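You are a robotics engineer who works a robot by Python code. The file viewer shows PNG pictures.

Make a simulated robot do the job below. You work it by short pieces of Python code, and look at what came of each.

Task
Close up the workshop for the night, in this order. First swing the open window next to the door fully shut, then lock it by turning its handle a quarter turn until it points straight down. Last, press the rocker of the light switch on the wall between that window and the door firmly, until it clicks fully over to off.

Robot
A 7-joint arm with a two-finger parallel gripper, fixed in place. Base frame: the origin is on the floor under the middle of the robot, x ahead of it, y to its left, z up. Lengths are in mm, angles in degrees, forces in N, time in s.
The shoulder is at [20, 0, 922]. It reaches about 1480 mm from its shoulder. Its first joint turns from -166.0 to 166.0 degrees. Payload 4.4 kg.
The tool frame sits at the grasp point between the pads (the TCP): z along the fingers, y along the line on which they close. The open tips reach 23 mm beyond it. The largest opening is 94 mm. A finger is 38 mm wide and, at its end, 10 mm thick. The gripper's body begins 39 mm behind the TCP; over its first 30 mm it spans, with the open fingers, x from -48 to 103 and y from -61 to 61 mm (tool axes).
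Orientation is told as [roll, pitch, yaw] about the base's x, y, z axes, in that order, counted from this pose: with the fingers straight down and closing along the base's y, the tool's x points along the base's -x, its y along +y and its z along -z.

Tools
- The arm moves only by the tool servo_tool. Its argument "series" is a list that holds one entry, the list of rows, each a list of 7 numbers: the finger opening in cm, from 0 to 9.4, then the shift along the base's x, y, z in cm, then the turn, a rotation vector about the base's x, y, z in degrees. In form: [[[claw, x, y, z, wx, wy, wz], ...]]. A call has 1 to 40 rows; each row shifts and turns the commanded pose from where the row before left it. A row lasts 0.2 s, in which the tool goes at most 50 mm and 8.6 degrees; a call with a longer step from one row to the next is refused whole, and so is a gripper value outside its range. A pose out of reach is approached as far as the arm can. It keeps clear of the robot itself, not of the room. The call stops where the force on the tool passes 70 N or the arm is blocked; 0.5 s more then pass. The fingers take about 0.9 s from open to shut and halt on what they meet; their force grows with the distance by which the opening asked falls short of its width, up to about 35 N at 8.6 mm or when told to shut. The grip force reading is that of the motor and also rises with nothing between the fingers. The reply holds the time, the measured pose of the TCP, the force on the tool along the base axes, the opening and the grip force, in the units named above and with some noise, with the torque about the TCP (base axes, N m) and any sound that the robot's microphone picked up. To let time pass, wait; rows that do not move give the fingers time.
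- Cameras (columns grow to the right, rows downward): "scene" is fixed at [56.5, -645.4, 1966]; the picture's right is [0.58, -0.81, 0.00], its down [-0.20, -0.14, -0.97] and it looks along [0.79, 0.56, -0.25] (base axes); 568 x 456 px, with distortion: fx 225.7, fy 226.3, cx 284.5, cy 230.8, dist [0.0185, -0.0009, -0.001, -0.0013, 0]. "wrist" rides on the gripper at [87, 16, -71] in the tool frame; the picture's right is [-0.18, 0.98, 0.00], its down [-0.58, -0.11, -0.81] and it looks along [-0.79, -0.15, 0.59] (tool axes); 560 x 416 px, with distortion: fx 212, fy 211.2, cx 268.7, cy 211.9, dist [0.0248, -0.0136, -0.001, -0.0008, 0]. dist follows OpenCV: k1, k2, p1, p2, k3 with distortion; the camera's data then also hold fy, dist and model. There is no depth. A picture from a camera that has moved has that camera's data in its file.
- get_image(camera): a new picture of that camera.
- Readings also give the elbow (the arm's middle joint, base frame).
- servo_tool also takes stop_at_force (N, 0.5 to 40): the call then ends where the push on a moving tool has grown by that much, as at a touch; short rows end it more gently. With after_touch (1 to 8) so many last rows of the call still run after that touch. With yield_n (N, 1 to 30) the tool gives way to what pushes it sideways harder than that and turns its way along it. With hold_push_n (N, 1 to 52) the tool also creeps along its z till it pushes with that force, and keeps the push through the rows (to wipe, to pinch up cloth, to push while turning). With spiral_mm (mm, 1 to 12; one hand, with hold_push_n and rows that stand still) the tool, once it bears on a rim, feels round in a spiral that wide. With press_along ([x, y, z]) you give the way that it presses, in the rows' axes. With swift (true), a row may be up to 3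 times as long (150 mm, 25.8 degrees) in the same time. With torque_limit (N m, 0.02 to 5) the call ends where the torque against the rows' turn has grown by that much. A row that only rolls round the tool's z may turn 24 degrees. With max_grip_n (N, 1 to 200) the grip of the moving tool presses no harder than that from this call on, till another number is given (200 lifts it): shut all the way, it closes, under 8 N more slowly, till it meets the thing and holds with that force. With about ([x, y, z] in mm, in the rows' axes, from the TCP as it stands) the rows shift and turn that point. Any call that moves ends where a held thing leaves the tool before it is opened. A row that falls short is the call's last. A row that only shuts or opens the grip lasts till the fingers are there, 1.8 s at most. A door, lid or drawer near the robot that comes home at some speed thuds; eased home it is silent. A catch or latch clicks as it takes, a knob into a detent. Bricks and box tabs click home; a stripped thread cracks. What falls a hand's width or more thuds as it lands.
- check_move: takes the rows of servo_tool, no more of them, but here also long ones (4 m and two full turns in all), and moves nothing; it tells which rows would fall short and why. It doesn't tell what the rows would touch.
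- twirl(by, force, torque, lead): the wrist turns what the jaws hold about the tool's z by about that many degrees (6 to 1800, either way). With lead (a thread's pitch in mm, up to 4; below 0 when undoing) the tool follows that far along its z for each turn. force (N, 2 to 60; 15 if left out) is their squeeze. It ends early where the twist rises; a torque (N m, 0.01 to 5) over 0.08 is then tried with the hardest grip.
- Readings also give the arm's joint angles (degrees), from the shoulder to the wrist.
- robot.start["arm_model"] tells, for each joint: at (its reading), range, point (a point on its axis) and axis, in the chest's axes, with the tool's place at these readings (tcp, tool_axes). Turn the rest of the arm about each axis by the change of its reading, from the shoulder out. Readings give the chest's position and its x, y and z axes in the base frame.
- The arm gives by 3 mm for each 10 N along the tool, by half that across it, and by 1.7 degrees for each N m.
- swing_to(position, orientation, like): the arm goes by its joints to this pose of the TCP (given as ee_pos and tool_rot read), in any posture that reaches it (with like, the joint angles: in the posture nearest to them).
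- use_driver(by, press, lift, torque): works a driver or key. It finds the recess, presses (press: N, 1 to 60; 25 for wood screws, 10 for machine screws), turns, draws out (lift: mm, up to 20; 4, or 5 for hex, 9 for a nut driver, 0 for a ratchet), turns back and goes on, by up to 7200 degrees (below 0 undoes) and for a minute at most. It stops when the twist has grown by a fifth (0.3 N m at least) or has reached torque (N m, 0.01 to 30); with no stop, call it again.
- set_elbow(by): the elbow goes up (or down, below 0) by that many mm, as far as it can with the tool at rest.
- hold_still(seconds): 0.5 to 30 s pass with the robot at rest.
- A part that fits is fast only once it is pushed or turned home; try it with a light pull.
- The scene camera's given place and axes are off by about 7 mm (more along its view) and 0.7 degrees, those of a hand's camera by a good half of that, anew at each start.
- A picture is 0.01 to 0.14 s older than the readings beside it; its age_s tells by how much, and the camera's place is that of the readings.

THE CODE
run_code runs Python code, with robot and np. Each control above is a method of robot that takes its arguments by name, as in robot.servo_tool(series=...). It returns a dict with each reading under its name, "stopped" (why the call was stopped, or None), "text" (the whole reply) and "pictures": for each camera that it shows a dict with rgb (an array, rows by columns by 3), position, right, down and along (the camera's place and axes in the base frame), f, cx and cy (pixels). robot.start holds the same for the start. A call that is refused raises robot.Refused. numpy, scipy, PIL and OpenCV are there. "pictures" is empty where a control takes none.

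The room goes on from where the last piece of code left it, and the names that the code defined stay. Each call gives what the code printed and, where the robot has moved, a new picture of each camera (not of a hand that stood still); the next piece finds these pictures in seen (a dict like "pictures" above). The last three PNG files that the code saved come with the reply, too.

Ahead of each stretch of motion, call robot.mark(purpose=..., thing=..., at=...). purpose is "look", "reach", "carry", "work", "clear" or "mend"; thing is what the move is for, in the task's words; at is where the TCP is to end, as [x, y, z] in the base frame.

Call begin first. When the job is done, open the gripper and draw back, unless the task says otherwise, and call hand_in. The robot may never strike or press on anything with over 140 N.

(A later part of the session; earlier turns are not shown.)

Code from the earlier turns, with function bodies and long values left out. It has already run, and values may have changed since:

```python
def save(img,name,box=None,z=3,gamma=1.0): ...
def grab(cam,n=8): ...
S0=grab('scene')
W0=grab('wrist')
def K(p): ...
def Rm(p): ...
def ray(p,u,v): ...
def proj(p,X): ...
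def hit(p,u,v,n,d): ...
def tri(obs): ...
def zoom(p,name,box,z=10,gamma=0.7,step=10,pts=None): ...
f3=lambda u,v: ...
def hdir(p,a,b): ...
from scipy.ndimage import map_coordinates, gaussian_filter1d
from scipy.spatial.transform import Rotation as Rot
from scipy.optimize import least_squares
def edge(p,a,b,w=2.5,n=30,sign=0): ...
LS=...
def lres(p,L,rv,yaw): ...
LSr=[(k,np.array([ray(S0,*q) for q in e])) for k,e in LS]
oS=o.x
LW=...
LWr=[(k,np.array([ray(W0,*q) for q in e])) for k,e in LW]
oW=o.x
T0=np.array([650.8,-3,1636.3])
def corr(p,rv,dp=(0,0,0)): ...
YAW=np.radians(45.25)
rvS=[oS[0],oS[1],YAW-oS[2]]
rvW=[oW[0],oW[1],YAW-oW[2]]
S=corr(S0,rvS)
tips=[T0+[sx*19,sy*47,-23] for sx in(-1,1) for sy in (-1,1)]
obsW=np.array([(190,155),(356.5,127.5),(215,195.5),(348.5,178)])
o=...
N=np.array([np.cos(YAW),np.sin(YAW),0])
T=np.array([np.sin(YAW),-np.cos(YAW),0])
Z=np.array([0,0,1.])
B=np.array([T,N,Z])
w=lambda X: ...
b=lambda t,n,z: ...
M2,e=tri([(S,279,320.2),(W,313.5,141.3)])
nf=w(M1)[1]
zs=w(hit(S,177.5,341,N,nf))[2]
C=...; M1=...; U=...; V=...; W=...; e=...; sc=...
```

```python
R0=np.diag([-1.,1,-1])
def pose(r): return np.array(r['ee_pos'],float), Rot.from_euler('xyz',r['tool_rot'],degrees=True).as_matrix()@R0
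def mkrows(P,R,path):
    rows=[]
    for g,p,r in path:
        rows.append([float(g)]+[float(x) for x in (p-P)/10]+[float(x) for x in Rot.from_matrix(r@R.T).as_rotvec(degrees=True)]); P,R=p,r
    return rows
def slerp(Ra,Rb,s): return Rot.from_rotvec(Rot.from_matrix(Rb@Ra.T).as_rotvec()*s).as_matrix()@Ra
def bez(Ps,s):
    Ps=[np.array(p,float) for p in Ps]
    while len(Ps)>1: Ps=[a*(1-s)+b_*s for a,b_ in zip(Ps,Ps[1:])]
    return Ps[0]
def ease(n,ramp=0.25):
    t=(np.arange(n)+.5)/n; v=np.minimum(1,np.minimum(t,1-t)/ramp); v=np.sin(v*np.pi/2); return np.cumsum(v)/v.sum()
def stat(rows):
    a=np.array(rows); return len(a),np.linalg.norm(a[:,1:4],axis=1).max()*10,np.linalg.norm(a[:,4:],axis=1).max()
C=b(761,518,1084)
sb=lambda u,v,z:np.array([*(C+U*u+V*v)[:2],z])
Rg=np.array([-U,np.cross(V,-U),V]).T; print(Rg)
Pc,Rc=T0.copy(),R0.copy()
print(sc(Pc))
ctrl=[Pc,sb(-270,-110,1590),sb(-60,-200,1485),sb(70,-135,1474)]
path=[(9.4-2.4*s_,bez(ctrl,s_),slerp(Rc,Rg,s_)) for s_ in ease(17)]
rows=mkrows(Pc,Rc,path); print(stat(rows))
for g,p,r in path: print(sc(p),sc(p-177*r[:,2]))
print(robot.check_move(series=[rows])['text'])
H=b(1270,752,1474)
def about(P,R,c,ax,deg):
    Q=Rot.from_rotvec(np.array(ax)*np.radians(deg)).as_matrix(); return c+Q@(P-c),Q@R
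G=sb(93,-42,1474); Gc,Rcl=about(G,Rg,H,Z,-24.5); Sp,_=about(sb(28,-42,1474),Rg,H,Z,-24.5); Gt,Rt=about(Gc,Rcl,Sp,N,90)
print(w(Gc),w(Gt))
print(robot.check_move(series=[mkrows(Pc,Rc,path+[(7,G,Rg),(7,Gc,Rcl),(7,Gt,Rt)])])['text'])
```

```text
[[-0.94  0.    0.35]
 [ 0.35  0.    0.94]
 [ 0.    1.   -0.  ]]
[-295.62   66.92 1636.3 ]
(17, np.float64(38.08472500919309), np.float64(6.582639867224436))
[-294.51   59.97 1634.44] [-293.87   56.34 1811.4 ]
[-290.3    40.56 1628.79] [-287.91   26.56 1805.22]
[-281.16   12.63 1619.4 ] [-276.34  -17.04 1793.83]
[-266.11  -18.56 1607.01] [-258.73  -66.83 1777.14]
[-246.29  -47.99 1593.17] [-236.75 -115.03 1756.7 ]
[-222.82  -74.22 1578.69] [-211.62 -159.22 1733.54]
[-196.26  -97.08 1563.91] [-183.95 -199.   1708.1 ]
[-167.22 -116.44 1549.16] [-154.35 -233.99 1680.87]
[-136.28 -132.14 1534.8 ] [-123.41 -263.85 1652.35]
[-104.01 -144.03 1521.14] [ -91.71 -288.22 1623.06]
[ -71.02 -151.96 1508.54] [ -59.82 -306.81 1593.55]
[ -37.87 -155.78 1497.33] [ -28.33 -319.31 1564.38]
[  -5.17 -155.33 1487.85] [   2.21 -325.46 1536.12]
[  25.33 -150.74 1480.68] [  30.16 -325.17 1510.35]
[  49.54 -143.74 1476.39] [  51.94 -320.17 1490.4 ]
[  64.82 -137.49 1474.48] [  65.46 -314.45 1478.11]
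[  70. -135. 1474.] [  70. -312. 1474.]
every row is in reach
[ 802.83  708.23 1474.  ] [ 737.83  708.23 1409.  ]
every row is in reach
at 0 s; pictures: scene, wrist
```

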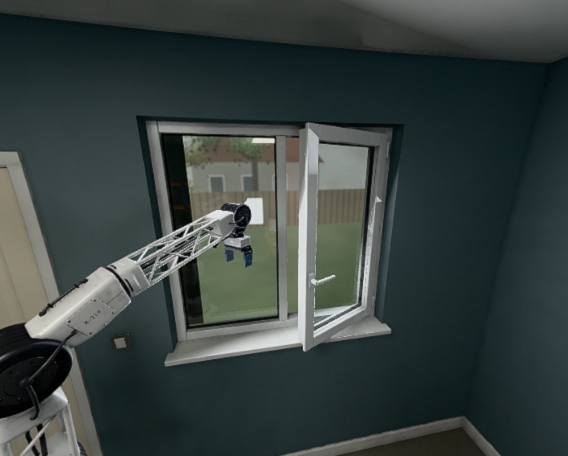

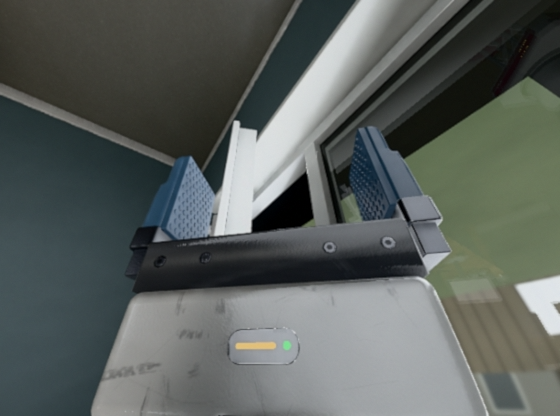

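```python
log=[]
def go(path,**kw):
    global Pc,Rc,last
    rows=mkrows(Pc,Rc,path)
    r=robot.servo_tool(series=[rows],**kw); last=r; log.append(r)
    Pc,Rc=path[-1][1].copy(),path[-1][2].copy()
    print(r['text']); P,R=pose(r)
    print('stopped',r['stopped'],'| wall',w(P),'err',w(P-Pc),w(Rot.from_matrix(R@Rc.T).as_rotvec(degrees=True)),'F',w(r['wrist_force']),'M',w(r['ft_torque']))
    return r
ctrl=[Pc,sb(-270,-110,1590),sb(0,-215,1480),sb(88,-115,1475)]
path=[(9.4-3.0*s_,bez(ctrl,s_),slerp(Rc,Rg,s_)) for s_ in ease(17)]
print(stat(mkrows(Pc,Rc,path)))
robot.mark(purpose='reach',thing='window handle',at=[float(x) for x in sb(93,-42,1475)])
r=go(path)
S1=grab('scene');W1=grab('wrist')
zoom(W1,'a.png',(0,0,560,416),3,1.0,step=20)
zoom(S1,'b.png',(280,240,400,340),10,1.0)
```

```text
(17, np.float64(41.89940665307713), np.float64(6.582639867224436))
t: 3.9
ee_pos: [946.3, -304.9, 1474.6]
tool_rot: [90.0, 0.0, -20.4]
wrist_force: [-0.5, -0.2, 0.0]
ft_torque: [0.01, 0.02, -0.03]
finger_gap: 66.0
grasp_force: 0.1
joint angles: [28.6, 28.5, -1.3, 69.4, 89.0, 98.1, -6.6]
elbow: [339.3, -169.8, 1498.6]
joints allow a turn about the tool's z of: [170.0, -160.0]
chest position: [0.3, -1.1, 922.2]
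chest axes: [[1.0, 0.0, 0.0], [0.0, 1.0, 0.0], [0.0, 0.0, 1.0]]
stopped None | wall [ 886.7   449.67 1474.6 ] err [-2.12 -0.29 -0.4 ] [ 0.   0.  -0.2] F [-0.21 -0.49  0.  ] M [-0.01  0.02 -0.03]
at 4 s; pictures: scene, wrist, a.png, b.png
```

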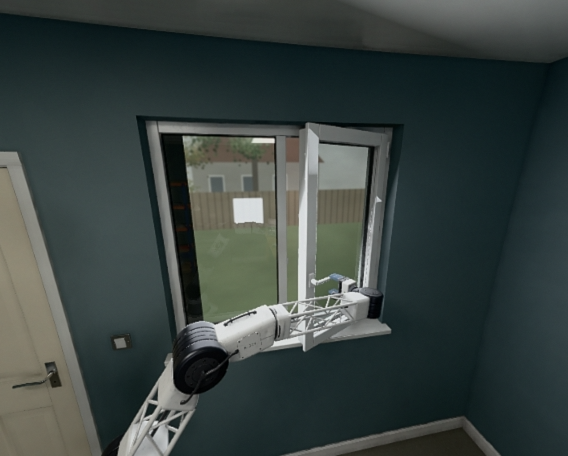

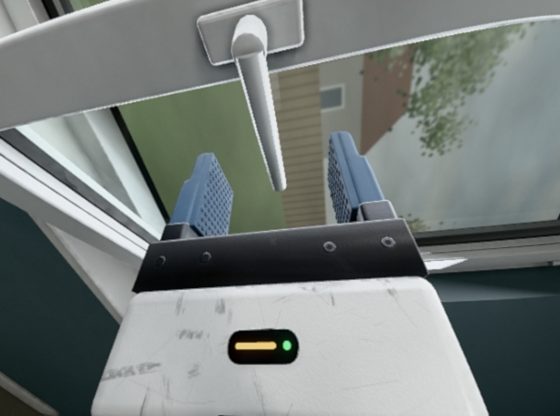

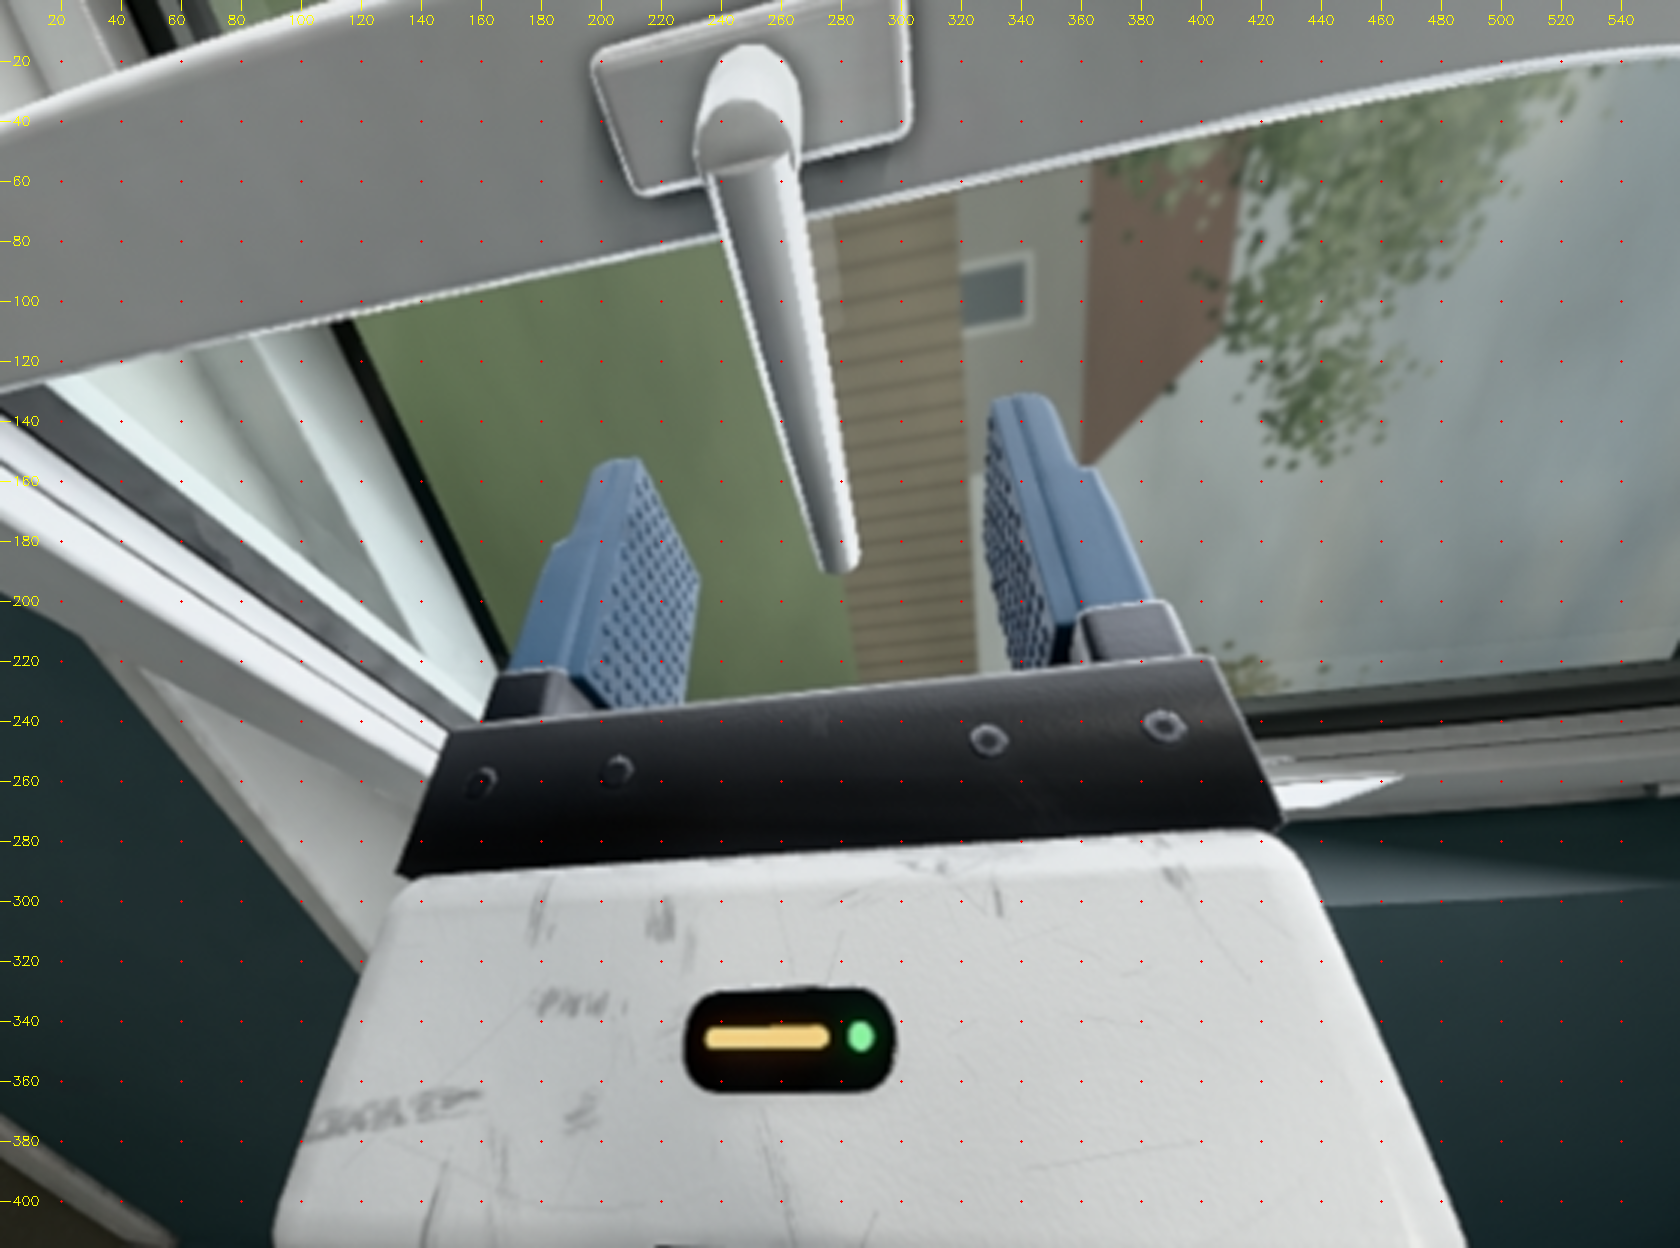

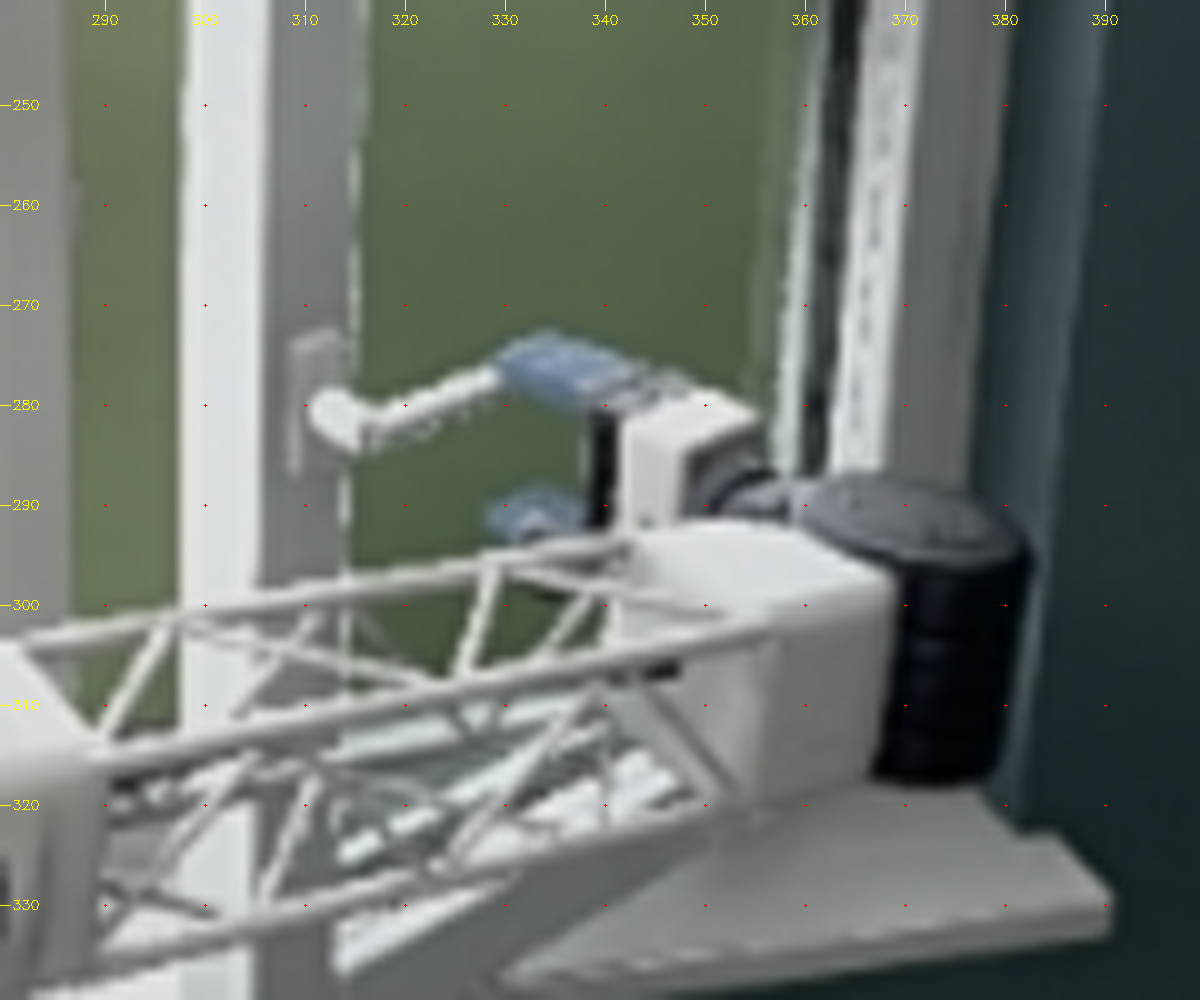

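```python
P1,R1=pose(r)
def wcorr(p,R,k=1.0): return corr(p,R@R0.T@np.array(rvW),k*R@R0.T@np.array([-4.4,-1.2,7.9]))
sc=lambda X:np.array([(X-C)@U,(X-C)@V,X[2]])
for k in (0,0.5,1):
    Wc=wcorr(W1,R1,k)
    print(k,'cam',sc(Wc['position']))
    for nm,a_,b_ in [('neck end',(316.7,283.0),(247.5,46.5)),('tip',(334.2,276.2),(279,184)),('ros c',(312,280.5),(254,32)),('ros top-left',(309.7,274.5),(301.5,-7)),('ros bot-left',(309.5,287.5),(196.5,19))]:
        X,e=tri([(S,*a_),(Wc,*b_)]); print(nm,sc(X),e)
    print(proj(Wc,[P1+R1@[sx*19,sy*33,23] for sx in(1,-1) for sy in (-1,1)]).ravel())
S1c=corr(S1,rvS)
zoom(S1c,'a.png',(305,262,360,305),22,1.0,step=5,pts=[P1+R1@[sx*19,sy,23] for sx in(1,-1) for sy in (-43,-33,33,43)])
zoom(W1,'b.png',(180,0,380,210),6,1.0)
```

```text
0 cam [   0.1  -186.88 1490.9 ]
neck end [  41.19  -31.43 1467.48] [array([ 0.3, -0.5]), array([-4.1, -2.8])]
tip [ 151.26  -39.79 1471.81] [array([0.6, 0. ]), array([-0.5, -2.8])]
ros c [  41.86    0.97 1468.37] [array([ 0.5, -0.8]), array([-5.7, -4.2])]
ros top-left [  28.83    2.99 1502.12] [array([ 0.6, -0.7]), array([-5.5, -5.7])]
ros bot-left [  30.95    8.02 1430.92] [array([ 0.2, -0.6]), array([-4.6, -1.7])]
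[203.34 150.28 326.77 130.64 227.13 194.76 324.72 182.74]
0.5 cam [  -2.11 -190.82 1490.3 ]
neck end [  40.58  -31.47 1466.95] [array([ 0.2, -0.3]), array([-2.8, -1.9])]
tip [ 153.79  -38.37 1470.53] [array([0.7, 0. ]), array([-0.6, -3.3])]
ros c [  41.06    0.71 1467.99] [array([ 0.4, -0.6]), array([-4.6, -3.4])]
ros top-left [  27.61    2.22 1502.21] [array([ 0.5, -0.6]), array([-4.6, -4.8])]
ros bot-left [  29.79    7.16 1430.44] [array([ 0.1, -0.4]), array([-2.8, -1. ])]
[207.29 148.82 326.63 129.74 229.65 192.43 324.67 180.57]
1 cam [  -4.32 -194.76 1489.7 ]
neck end [  39.97  -31.51 1466.41] [array([ 0.1, -0.2]), array([-1.6, -1.1])]
tip [ 156.32  -36.94 1469.25] [array([0.8, 0. ]), array([-0.7, -3.8])]
ros c [  40.25    0.45 1467.6 ] [array([ 0.3, -0.5]), array([-3.5, -2.6])]
ros top-left [  26.39    1.45 1502.31] [array([ 0.4, -0.5]), array([-3.7, -3.9])]
ros bot-left [  28.62    6.29 1429.96] [array([ 0. , -0.1]), array([-1. , -0.4])]
[210.98 147.46 326.5  128.9  232.04 190.21 324.62 178.52]
at 4 s; pictures: a.png, b.png
```

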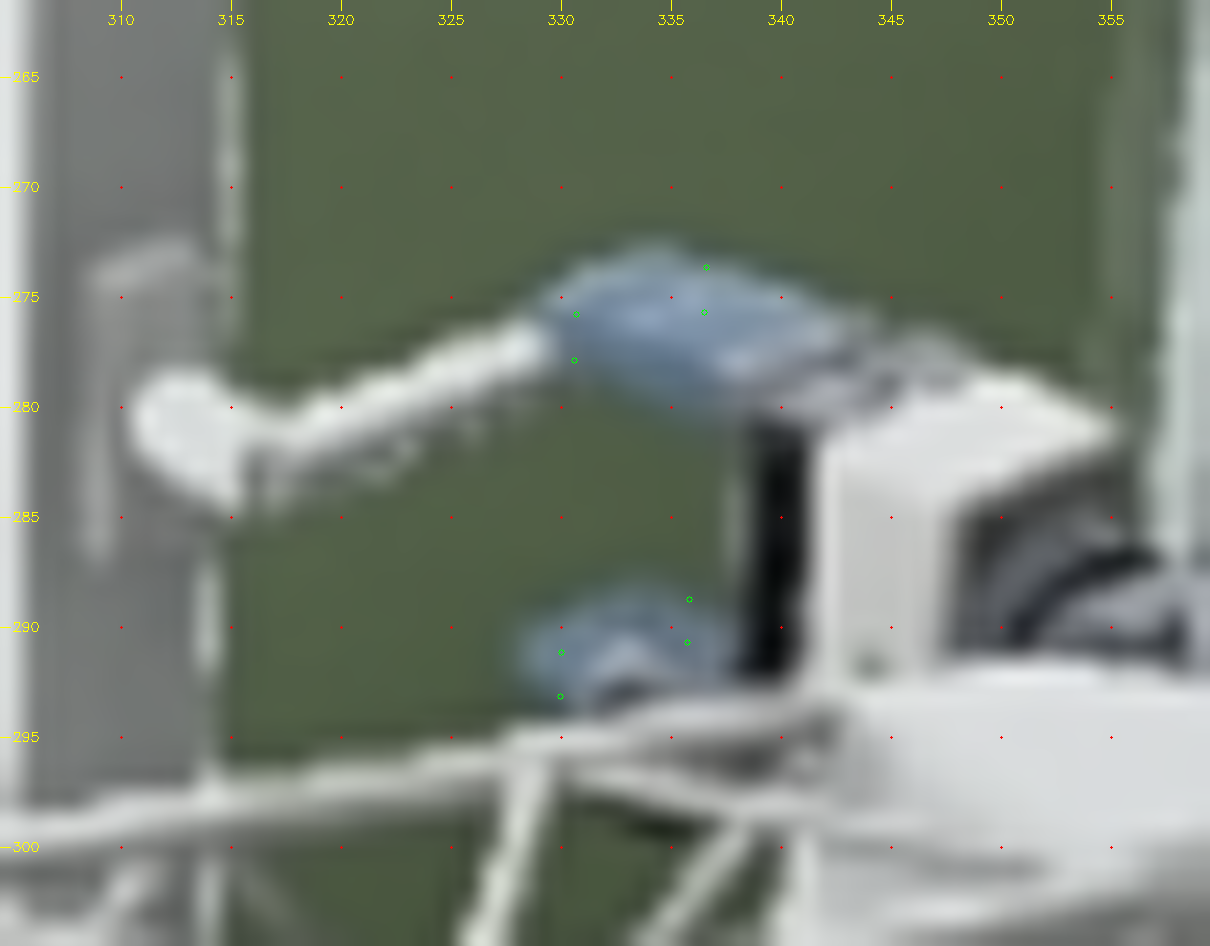

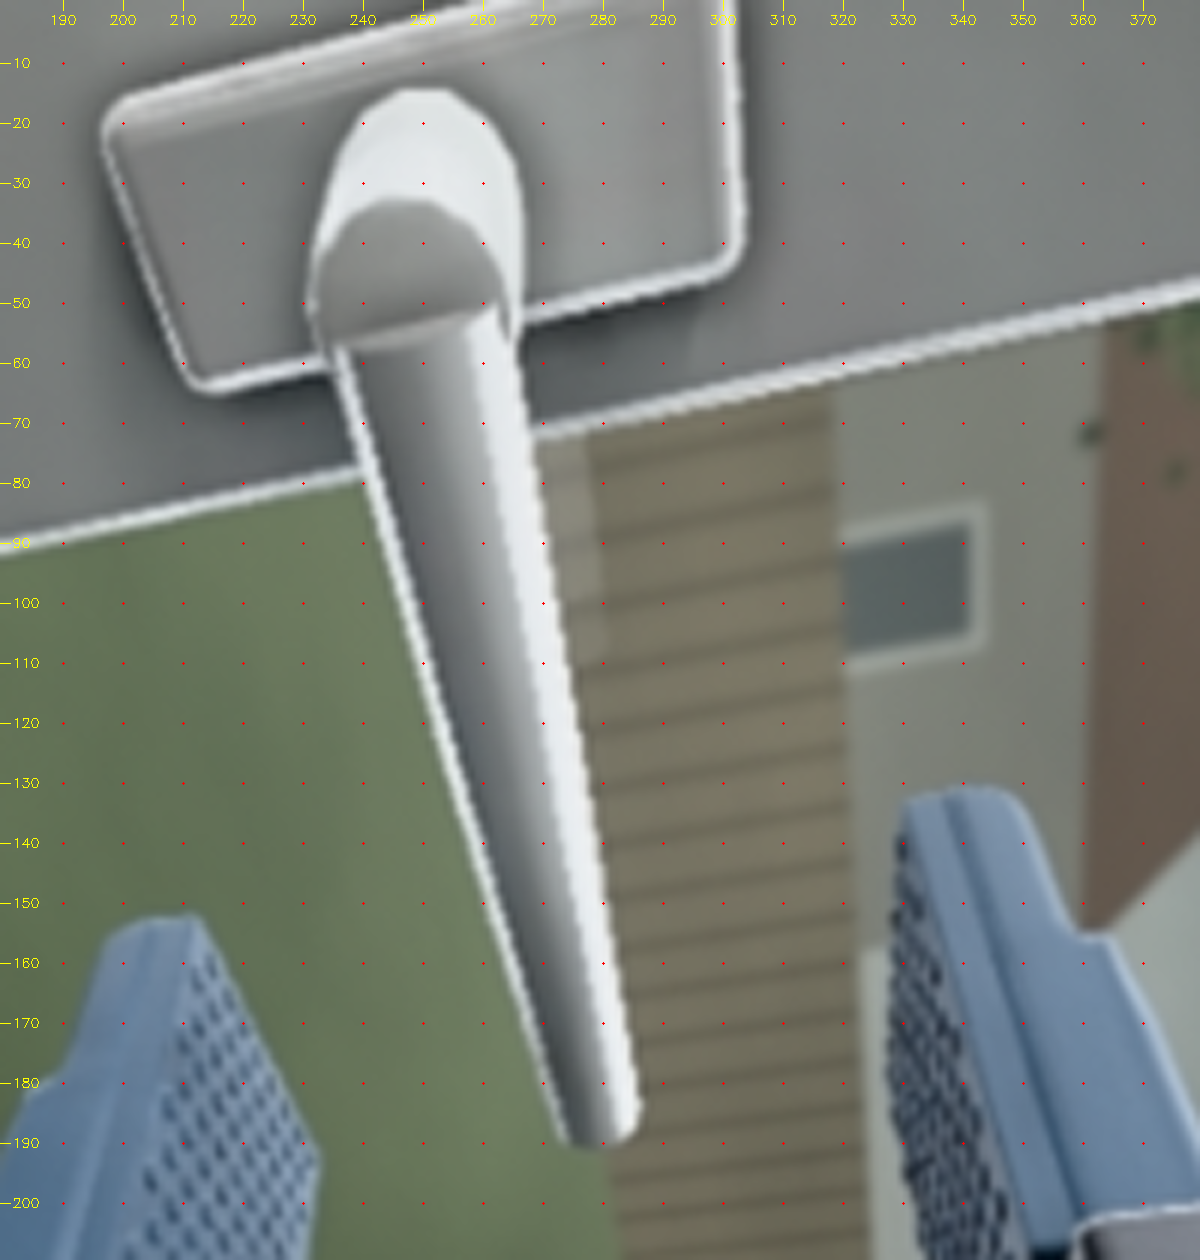

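```python
ps=[robot.get_image(camera='wrist')['pictures']['wrist'] for i in range(4)]
print([p['position'] for p in ps], r['pictures']['wrist']['position'] if r['pictures'] else None)
print(R0.T@(W0['position']-T0), R1.T@(W1['position']-P1), Rc.T@(W1['position']-Pc))
_,Rs=pose(robot.start)
Rct=Rm(robot.start['pictures']['wrist'])@Rs; print(Rct)
CT=np.array([87.2,15.8,-71.2])
Wt=dict(W0); Wt['right'],Wt['down'],Wt['along']=Rct; Wt['position']=CT
def toolpose(p):
    R=Rm(p).T@Rct; return p['position']-R@CT,R
def wc(p,x):
    _,R=toolpose(p); return corr(p,R@x[:3],R@x[3:6])
LW1=[('z',edge(W1,(60,117),(235,79),2)),('z',edge(W1,(272,72.5),(440,40),2)),('z',edge(W1,(432,273.5),(540,267),2)),('t',edge(W1,(30,214),(118,323),2))]
LW1r=[(k,np.array([ray(W1,*q) for q in e])) for k,e in LW1]
pts={'C':[('S',304.8,351.3),('W0',233.2,120)],'M1':[('S',286.4,319.3),('W0',304,151.5)],'M2':[('S',279,320.2),('W0',313.5,141.3)],
'neck':[('S',316.7,283.0),('W1',247.5,47)],'tip':[('S',334.2,276.2),('W1',279,185)],'rtl':[('S',309.7,274.5),('W1',300,-3)],'rbl':[('S',309.5,287.5),('W1',197,23)],
'sillR':[('S',313.3,336.5),('W1',-50,140)]}
del pts['sillR']
names=list(pts)
def unpack(x):
    return {'S':corr(S0,x[:3],x[3:6]),'W0':wc(W0,x[6:12]),'W1':wc(W1,x[6:12])}
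def res(x):
    cams=unpack(x); out=[x[:3]/np.radians(0.5),x[3:6]/6,x[6:9]/np.radians(0.3),x[9:12]/3.5]
    yaw=x[12]
    out+= [np.concatenate(lres(S0,LSr,x[:3],yaw))/0.6, np.concatenate(lres(W0,LWr,toolpose(W0)[1]@x[6:9],yaw))/0.8, np.concatenate(lres(W1,LW1r,toolpose(W1)[1]@x[6:9],yaw))/1.0]
    fw,fl,fg=x[13:16]; out.append([(fw-18.5)/1,(fl-23)/0.7,fg/0.7])
    Wtc=corr(Wt,x[6:9],x[9:12])
    out.append((proj(Wtc,[[sx*fw,sy*(47+fg),fl] for sx in(1,-1) for sy in(-1,1)])-obsW).ravel()/1.0)
    out.append((proj(Wtc,[[sx*fw,sy*(33+fg),fl] for sx in(1,-1) for sy in(-1,1)])-[(212.3,152),(330,132.5),(233,192),(327,179)]).ravel()/1.0)
    Pa,Ra=toolpose(W0);Pb,Rb=toolpose(W1)
    out.append((proj(cams['S'],[Pa+Ra@[fw,47,fl],Pa+Ra@[-fw,47,fl],Pa+Ra@[fw,-56,fl],Pa+Ra@[-fw,-56,fl]])-[(226.7,261.4),(233.3,258.8),(245.5,267),(251.7,264)]).ravel()/0.6)
    out.append((proj(cams['S'],[Pb+Rb@[-fw,43,fl],Pb+Rb@[-fw,-33,fl],Pb+Rb@[fw,-33,fl]])-[(334.3,272.3),(333.6,287.7),(327.8,290.3)]).ravel()/0.6)
    for i,nm in enumerate(names):
        X=x[16+3*i:19+3*i]
        for c,u,v in pts[nm]: out.append((proj(cams[c],X)[0]-[u,v])/(0.5 if c!='W1' else 1.5))
    return np.concatenate([np.ravel(o_) for o_ in out])
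cams={'S':S,'W0':W0,'W1':W1}
x0=np.concatenate([rvS,np.zeros(9),[YAW,19,23,0]]+[tri([(cams[c],u,v) for c,u,v in pts[n_]])[0] for n_ in names])
o=least_squares(res,x0,loss='soft_l1',x_scale='jac'); X=o.x
print('scene',np.degrees(X[:3]),X[3:6],'wrist',np.degrees(X[6:9]),X[9:12],'yaw',np.degrees(X[12]),X[13:16])
for i,nm in enumerate(names): print(nm,sc(X[16+3*i:19+3*i]),w(X[16+3*i:19+3*i]))
print(o.fun[-58:])
cams=unpack(X); S=cams['S']
print('dirs',hdir(S,(304.8,351.3),(366,316.3)),hdir(S,(308.5,121.7),(384,133)))
e1=edge(W1,(236,62),(271.5,183),2);e2=edge(W1,(266.5,62),(286,182),2)
for e in(e1,e2): print([sc(hit(cams['W1'],*q,V,C@V-42)) for q in e[[6,14,22,28]]])
```

```text
[array([ 840.7, -343.3, 1490.9]), array([ 840.7, -343.3, 1490.9]), array([ 840.7, -343.3, 1490.9]), array([ 840.7, -343.3, 1490.9])] None
[ 87.3  15.4 -71.7] [ 85.59  16.3  -72.8 ] [ 87.9   15.9  -71.88]
[[-0.18  0.98  0.  ]
 [-0.58 -0.11 -0.81]
 [-0.79 -0.15  0.59]]
scene [ 0.51  0.26 -0.53] [ -3.73 -10.88   0.4 ] wrist [ 0.09 -0.04  0.12] [ 2.65 -1.97 -7.3 ] yaw 45.10330250250723 [18.35 23.15  0.1 ]
C [   8.3    -2.71 1072.13] [ 769.68  518.99 1072.13]
M1 [  78.36  254.22 1084.85] [ 726.65  781.8  1084.85]
M2 [  33.86  274.5  1083.19] [ 677.74  781.75 1083.19]
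neck [  37.29  -48.76 1469.13] [ 815.18  489.14 1469.13]
tip [ 154.55  -46.51 1469.59] [ 920.9   539.91 1469.59]
rtl [  29.26  -10.32 1501.91] [ 791.9   520.77 1501.91]
rbl [  29.34   -9.03 1434.01] [ 791.44  521.98 1434.01]
[ 0.18 -0.14  0.39  0.42 -0.47 -0.66  0.31 -0.41  0.3  -0.65 -0.63 -0.01
 -0.07  0.52  0.08  1.42  0.03  0.35  0.17  0.11 -1.29  0.24 -0.77  0.08
  0.43  0.97  0.43  0.26  0.78 -0.26 -0.57  0.44 -0.1   0.4   0.65 -0.59
  0.09 -0.46 -0.03  0.02 -0.    0.02 -0.04  0.06  0.02  0.01 -0.6   0.01
  0.06  0.33  0.68 -0.84 -0.28 -0.15  0.24 -0.99 -0.3  -0.02]
dirs 159.53175055432317 159.81417548152513
[array([  61.56,  -42.  , 1460.85]), array([  84.15,  -42.  , 1461.17]), array([ 113.37,  -42.  , 1461.68]), array([ 141.46,  -42.  , 1462.76])]
[array([  64.85,  -42.  , 1477.43]), array([  87.08,  -42.  , 1477.08]), array([ 115.74,  -42.  , 1476.97]), array([ 143.3 ,  -42.  , 1476.81])]
at 4 s; pictures: none, as the robot has not moved
```

```python
G=sb(103,-44,1469.5)
ctrl=[Pc,sb(100,-90,1469.5),G]
path=[(6.4-2.4*s_,bez(ctrl,s_),Rg) for s_ in ease(6,0.35)]+[(0,G,Rg)]
robot.mark(purpose='reach',thing='window handle',at=[float(x) for x in G])
r=go(path)
S2=grab('scene');W2=grab('wrist')
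zoom(W2,'a.png',(0,0,560,416),3,1.0,step=20)
zoom(S2,'b.png',(280,240,400,340),10,1.0)
```

```text
t: 6.2
ee_pos: [987.3, -244.2, 1467.6]
tool_rot: [89.9, 0.2, -20.3]
wrist_force: [-2.9, 0.2, -3.8]
ft_torque: [0.03, 0.06, -0.06]
finger_gap: 16.8
grasp_force: 34.6
joint angles: [24.3, 29.3, -1.0, 68.3, 89.5, 94.0, -6.5]
elbow: [360.3, -150.7, 1493.9]
joints allow a turn about the tool's z of: [170.0, -160.0]
chest position: [0.3, -1.1, 922.2]
chest axes: [[1.0, 0.0, 0.0], [0.0, 1.0, 0.0], [0.0, 0.0, 1.0]]
stopped None | wall [ 873.09  521.65 1467.6 ] err [ 0.12  0.87 -1.9 ] [-0.17  0.14 -0.1 ] F [-2.2 -1.9 -3.8] M [-0.02  0.06 -0.06]
at 6 s; pictures: scene, wrist, a.png, b.png
```

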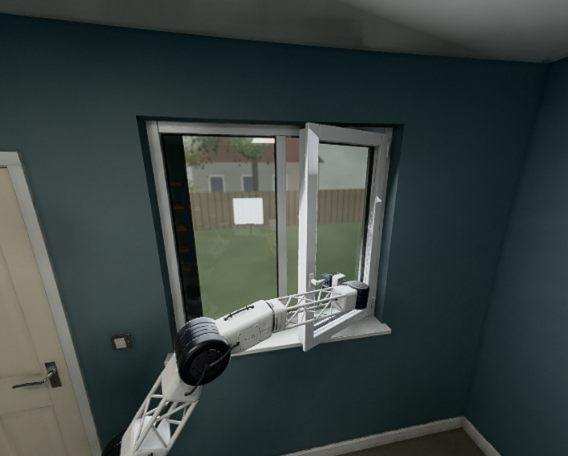

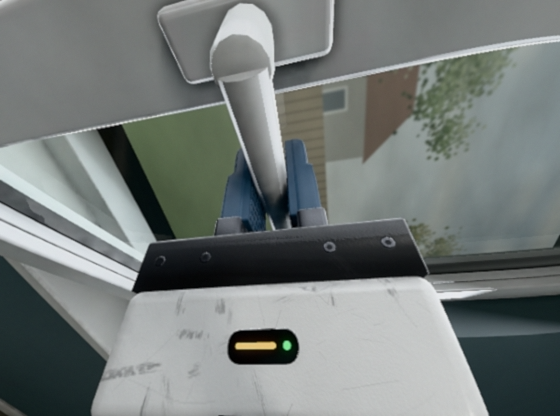

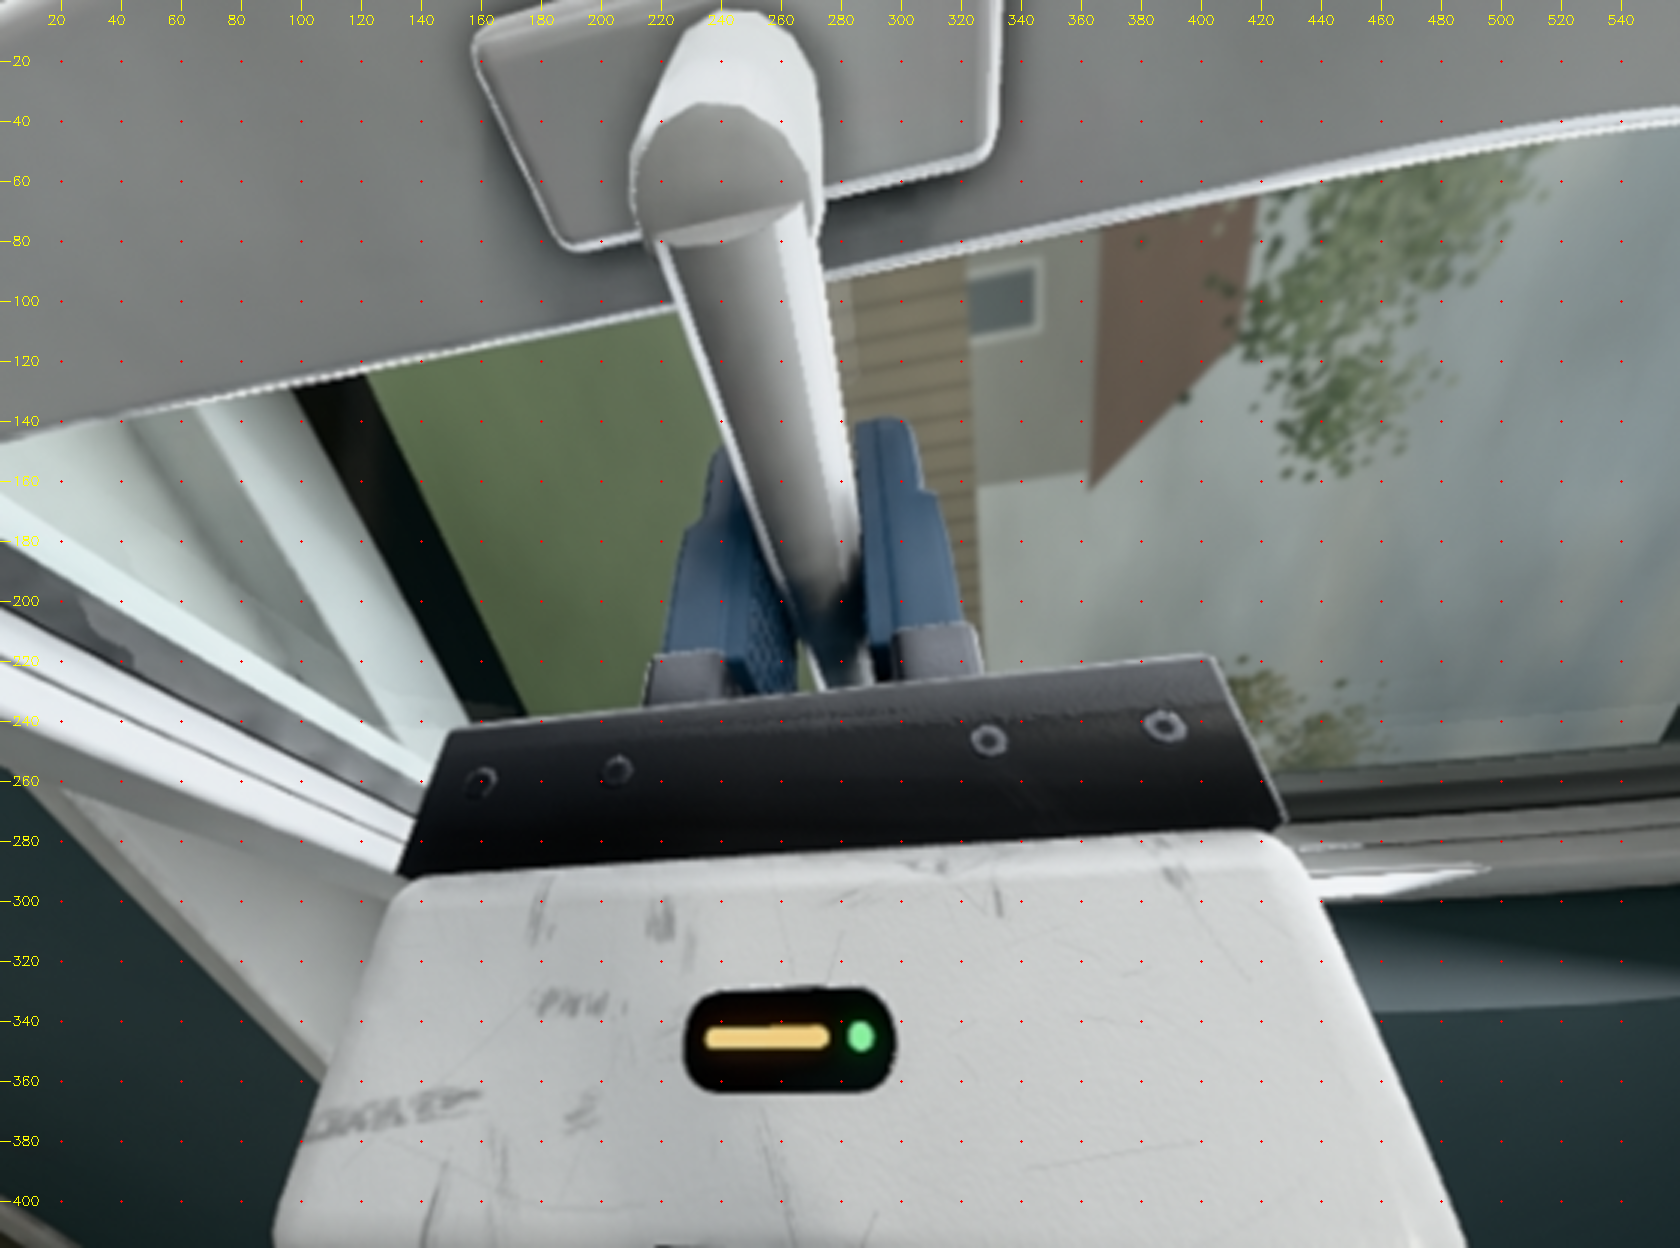

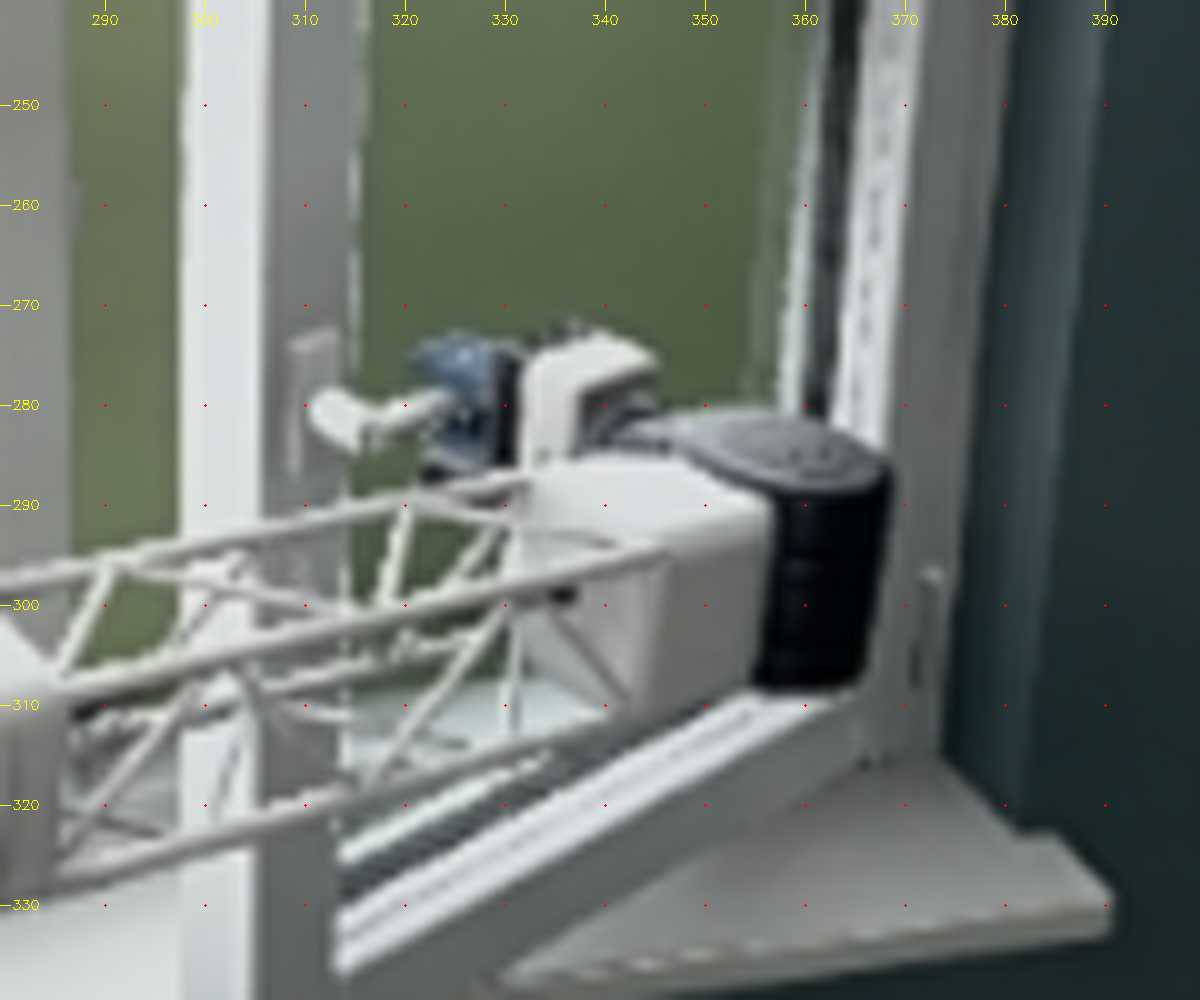

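```python
XW=X[6:12].copy()
W1c,W2c=wc(W1,XW),wc(W2,XW); P2,R2=toolpose(W2)
print('tcp',sc(P2))
for nm,a_,b_ in [('neck',(247.5,47),(240.5,58.5)),('neckL',(231.5,50),(211,64)),('neckR',(263,46),(269.5,58)),('r1',(211.5,65),(188,84)),('r2',(303,43),(331,52)),('r3',(196.5,22),(157,15))]:
    Y,e=tri([(W1c,*a_),(W2c,*b_)]); print(nm,sc(Y),e,R2.T@(Y-P2))
for v in(-44,-47,-50): print(v,[sc(hit(c,*q,V,C@V+v)) for c,q in[(W1c,(231.5,50)),(W1c,(263,46)),(W2c,(211,64)),(W2c,(269.5,58))]])
for v in(-7,-10,-13): print(v,[sc(hit(c,*q,V,C@V+v)) for c,q in[(W1c,(211.5,65)),(W1c,(303,43)),(W2c,(188,84)),(W2c,(331,52))]])
for v in (5,0,-5): print('hinge',v,[w(hit(S,*q,V,C@V+v)) for q in [(373,297),(388.3,141.5),(386.8,157)]])
print('hinge tri',[(w(tri([(S,386.8,157),(W1c,*q)])[0]),tri([(S,386.8,157),(W1c,*q)])[1]) for q in [(550,263)]])
zoom(W1,'a.png',(420,220,560,310),10,0.9)
zoom(W2,'b.png',(420,240,560,330),10,0.9)
```

```text
tcp [ 103.03  -44.14 1469.26]
neck [  50.21   -0.37 1462.28] [array([-0.4, -0.5]), array([0.6, 0.7])] [52.91 -7.03 43.64]
neckL [  41.5   -29.37 1455.8 ] [array([-0.6, -1.3]), array([1.1, 2.1])] [ 61.54 -13.58  14.63]
neckR [  44.96  -24.32 1476.64] [array([ 1.1, -0.9]), array([-1.9,  1.5])] [58.13  7.27 19.65]
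r1 [  56.34    0.02 1431.17] [array([-0.4, -0.5]), array([0.5, 0.7])] [ 46.71 -38.13  44.11]
r2 [  50.91  -14.93 1502.44] [array([ 0.2, -0.9]), array([-0.5,  1.5])] [52.28 33.1  29.02]
r3 [  28.26   -6.58 1433.89] [array([-0.1, -2.1]), array([0.4, 3.5])] [ 74.78 -35.48  37.43]
-44 [array([  38.26,  -44.  , 1458.89]), array([  39.77,  -44.  , 1477.36]), array([  36.39,  -44.  , 1460.03]), array([  38.26,  -44.  , 1478.65])]
-47 [array([  37.44,  -47.  , 1459.49]), array([  38.93,  -47.  , 1477.59]), array([  35.5 ,  -47.  , 1460.93]), array([  37.29,  -47.  , 1478.84])]
-50 [array([  36.62,  -50.  , 1460.09]), array([  38.08,  -50.  , 1477.82]), array([  34.6 ,  -50.  , 1461.83]), array([  36.33,  -50.  , 1479.02])]
-7 [array([  54.58,   -7.  , 1433.36]), array([  53.79,   -7.  , 1502.83]), array([  53.49,   -7.  , 1434.08]), array([  53.17,   -7.  , 1504.04])]
-10 [array([  53.66,  -10.  , 1434.25]), array([  52.88,  -10.  , 1502.61]), array([  52.44,  -10.  , 1435.37]), array([  52.13,  -10.  , 1503.5 ])]
-13 [array([  52.75,  -13.  , 1435.14]), array([  51.98,  -13.  , 1502.39]), array([  51.38,  -13.  , 1436.65]), array([  51.08,  -13.  , 1502.97])]
hinge 5 [array([1297.04,  768.35, 1179.27]), array([1296.91,  768.29, 2124.71]), array([1297.65,  768.63, 2044.77])]
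hinge 0 [array([1291.77,  760.45, 1184.46]), array([1291.65,  760.39, 2123.66]), array([1292.38,  760.72, 2044.25])]
hinge -5 [array([1286.51,  752.55, 1189.66]), array([1286.38,  752.49, 2122.62]), array([1287.11,  752.82, 2043.73])]
hinge tri [(array([1289.02,  756.5 , 2044.08]), [array([-0.1, -0. ]), array([0. , 0.2])])]
at 6 s; pictures: a.png, b.png
```

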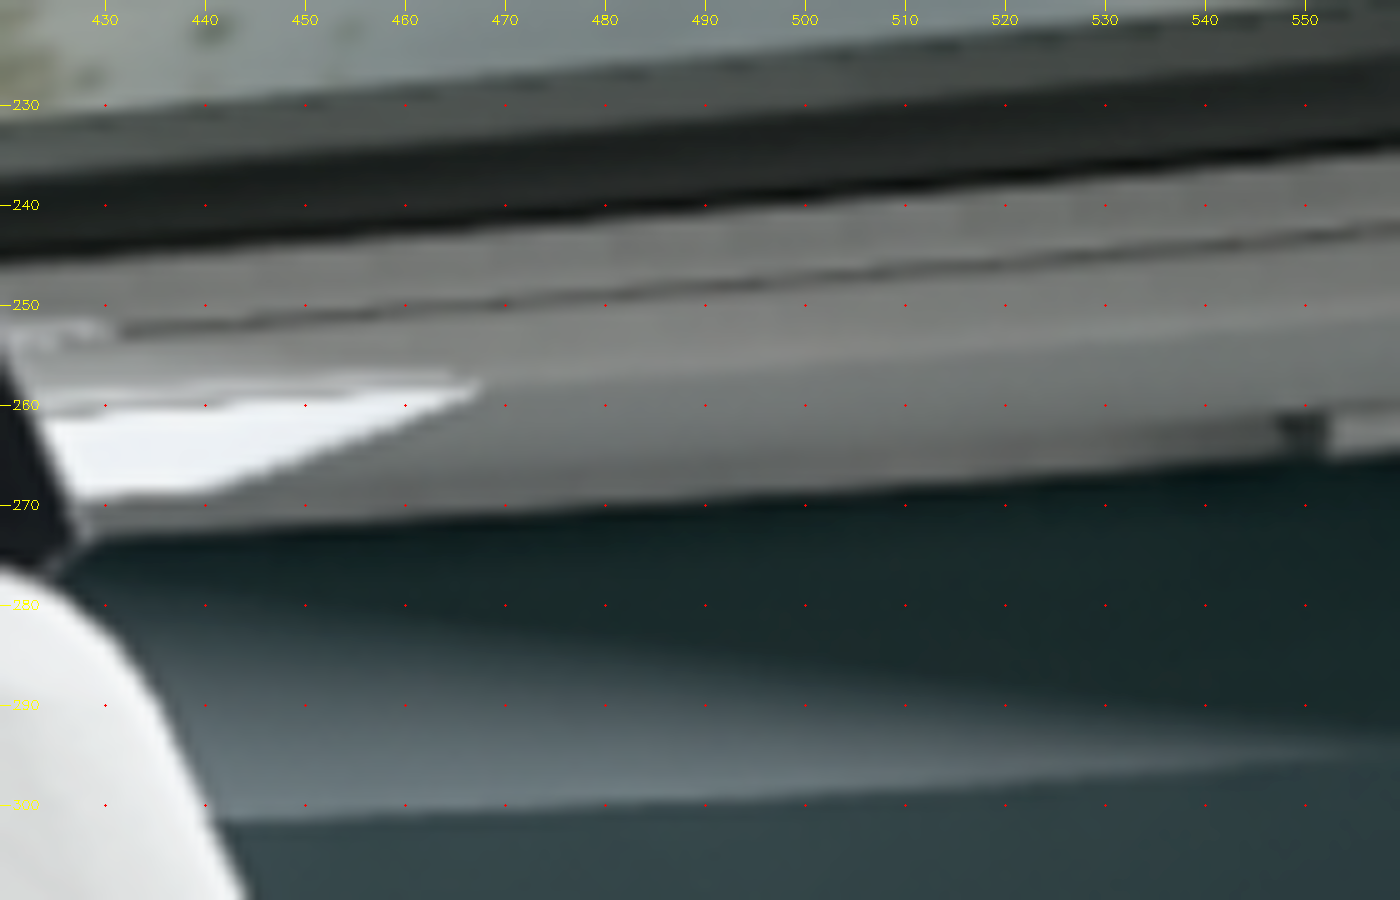

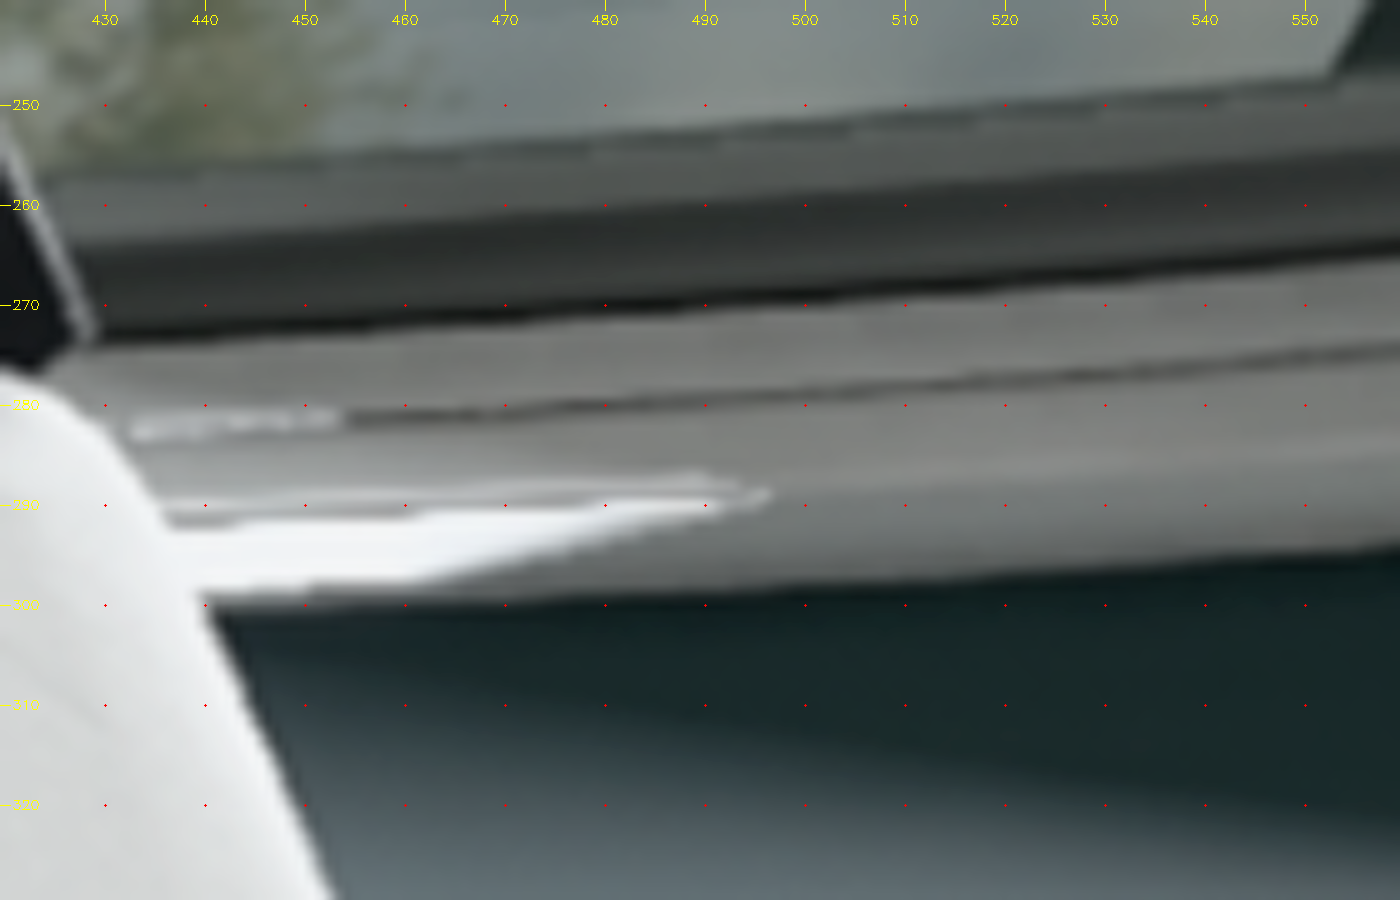

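```python
H=b(1290,758.5,1469)
G0=G-[0,0,0.6]
arc=lambda a:about(G0,Rg,H,Z,-a)
print(w(arc(24.6)[0]))
robot.mark(purpose='work',thing='open window',at=[float(x) for x in arc(24.6)[0]])
r=go([(0,*arc(22.3*s_)) for s_ in ease(14,0.3)])
S3=grab('scene');W3=grab('wrist')
zoom(W3,'a.png',(0,0,560,416),2,1.0,step=20)
zoom(S3,'b.png',(250,110,410,350),5,1.0)
```

```text
[ 811.86  715.95 1468.9 ]
t: 9.3
ee_pos: [1069.5, -80.1, 1468.0]
tool_rot: [89.9, 0.2, -42.9]
wrist_force: [2.7, -2.5, -0.6]
ft_torque: [-0.03, 0.21, -0.2]
finger_gap: 16.8
grasp_force: 34.7
joint angles: [12.7, 24.2, 1.1, 73.6, 95.0, 60.2, -10.0]
elbow: [339.0, -72.9, 1517.1]
joints allow a turn about the tool's z of: [180.0, -160.0]
chest position: [0.3, -1.1, 922.2]
chest axes: [[1.0, 0.0, 0.0], [0.0, 1.0, 0.0], [0.0, 0.0, 1.0]]
stopped None | wall [ 815.93  696.06 1468.  ] err [ 1.98 -0.74 -0.9 ] [-0.11  0.2  -0.4 ] F [ 3.68  0.13 -0.6 ] M [-0.17  0.13 -0.2 ]
at 9 s; pictures: scene, wrist, a.png, b.png
```

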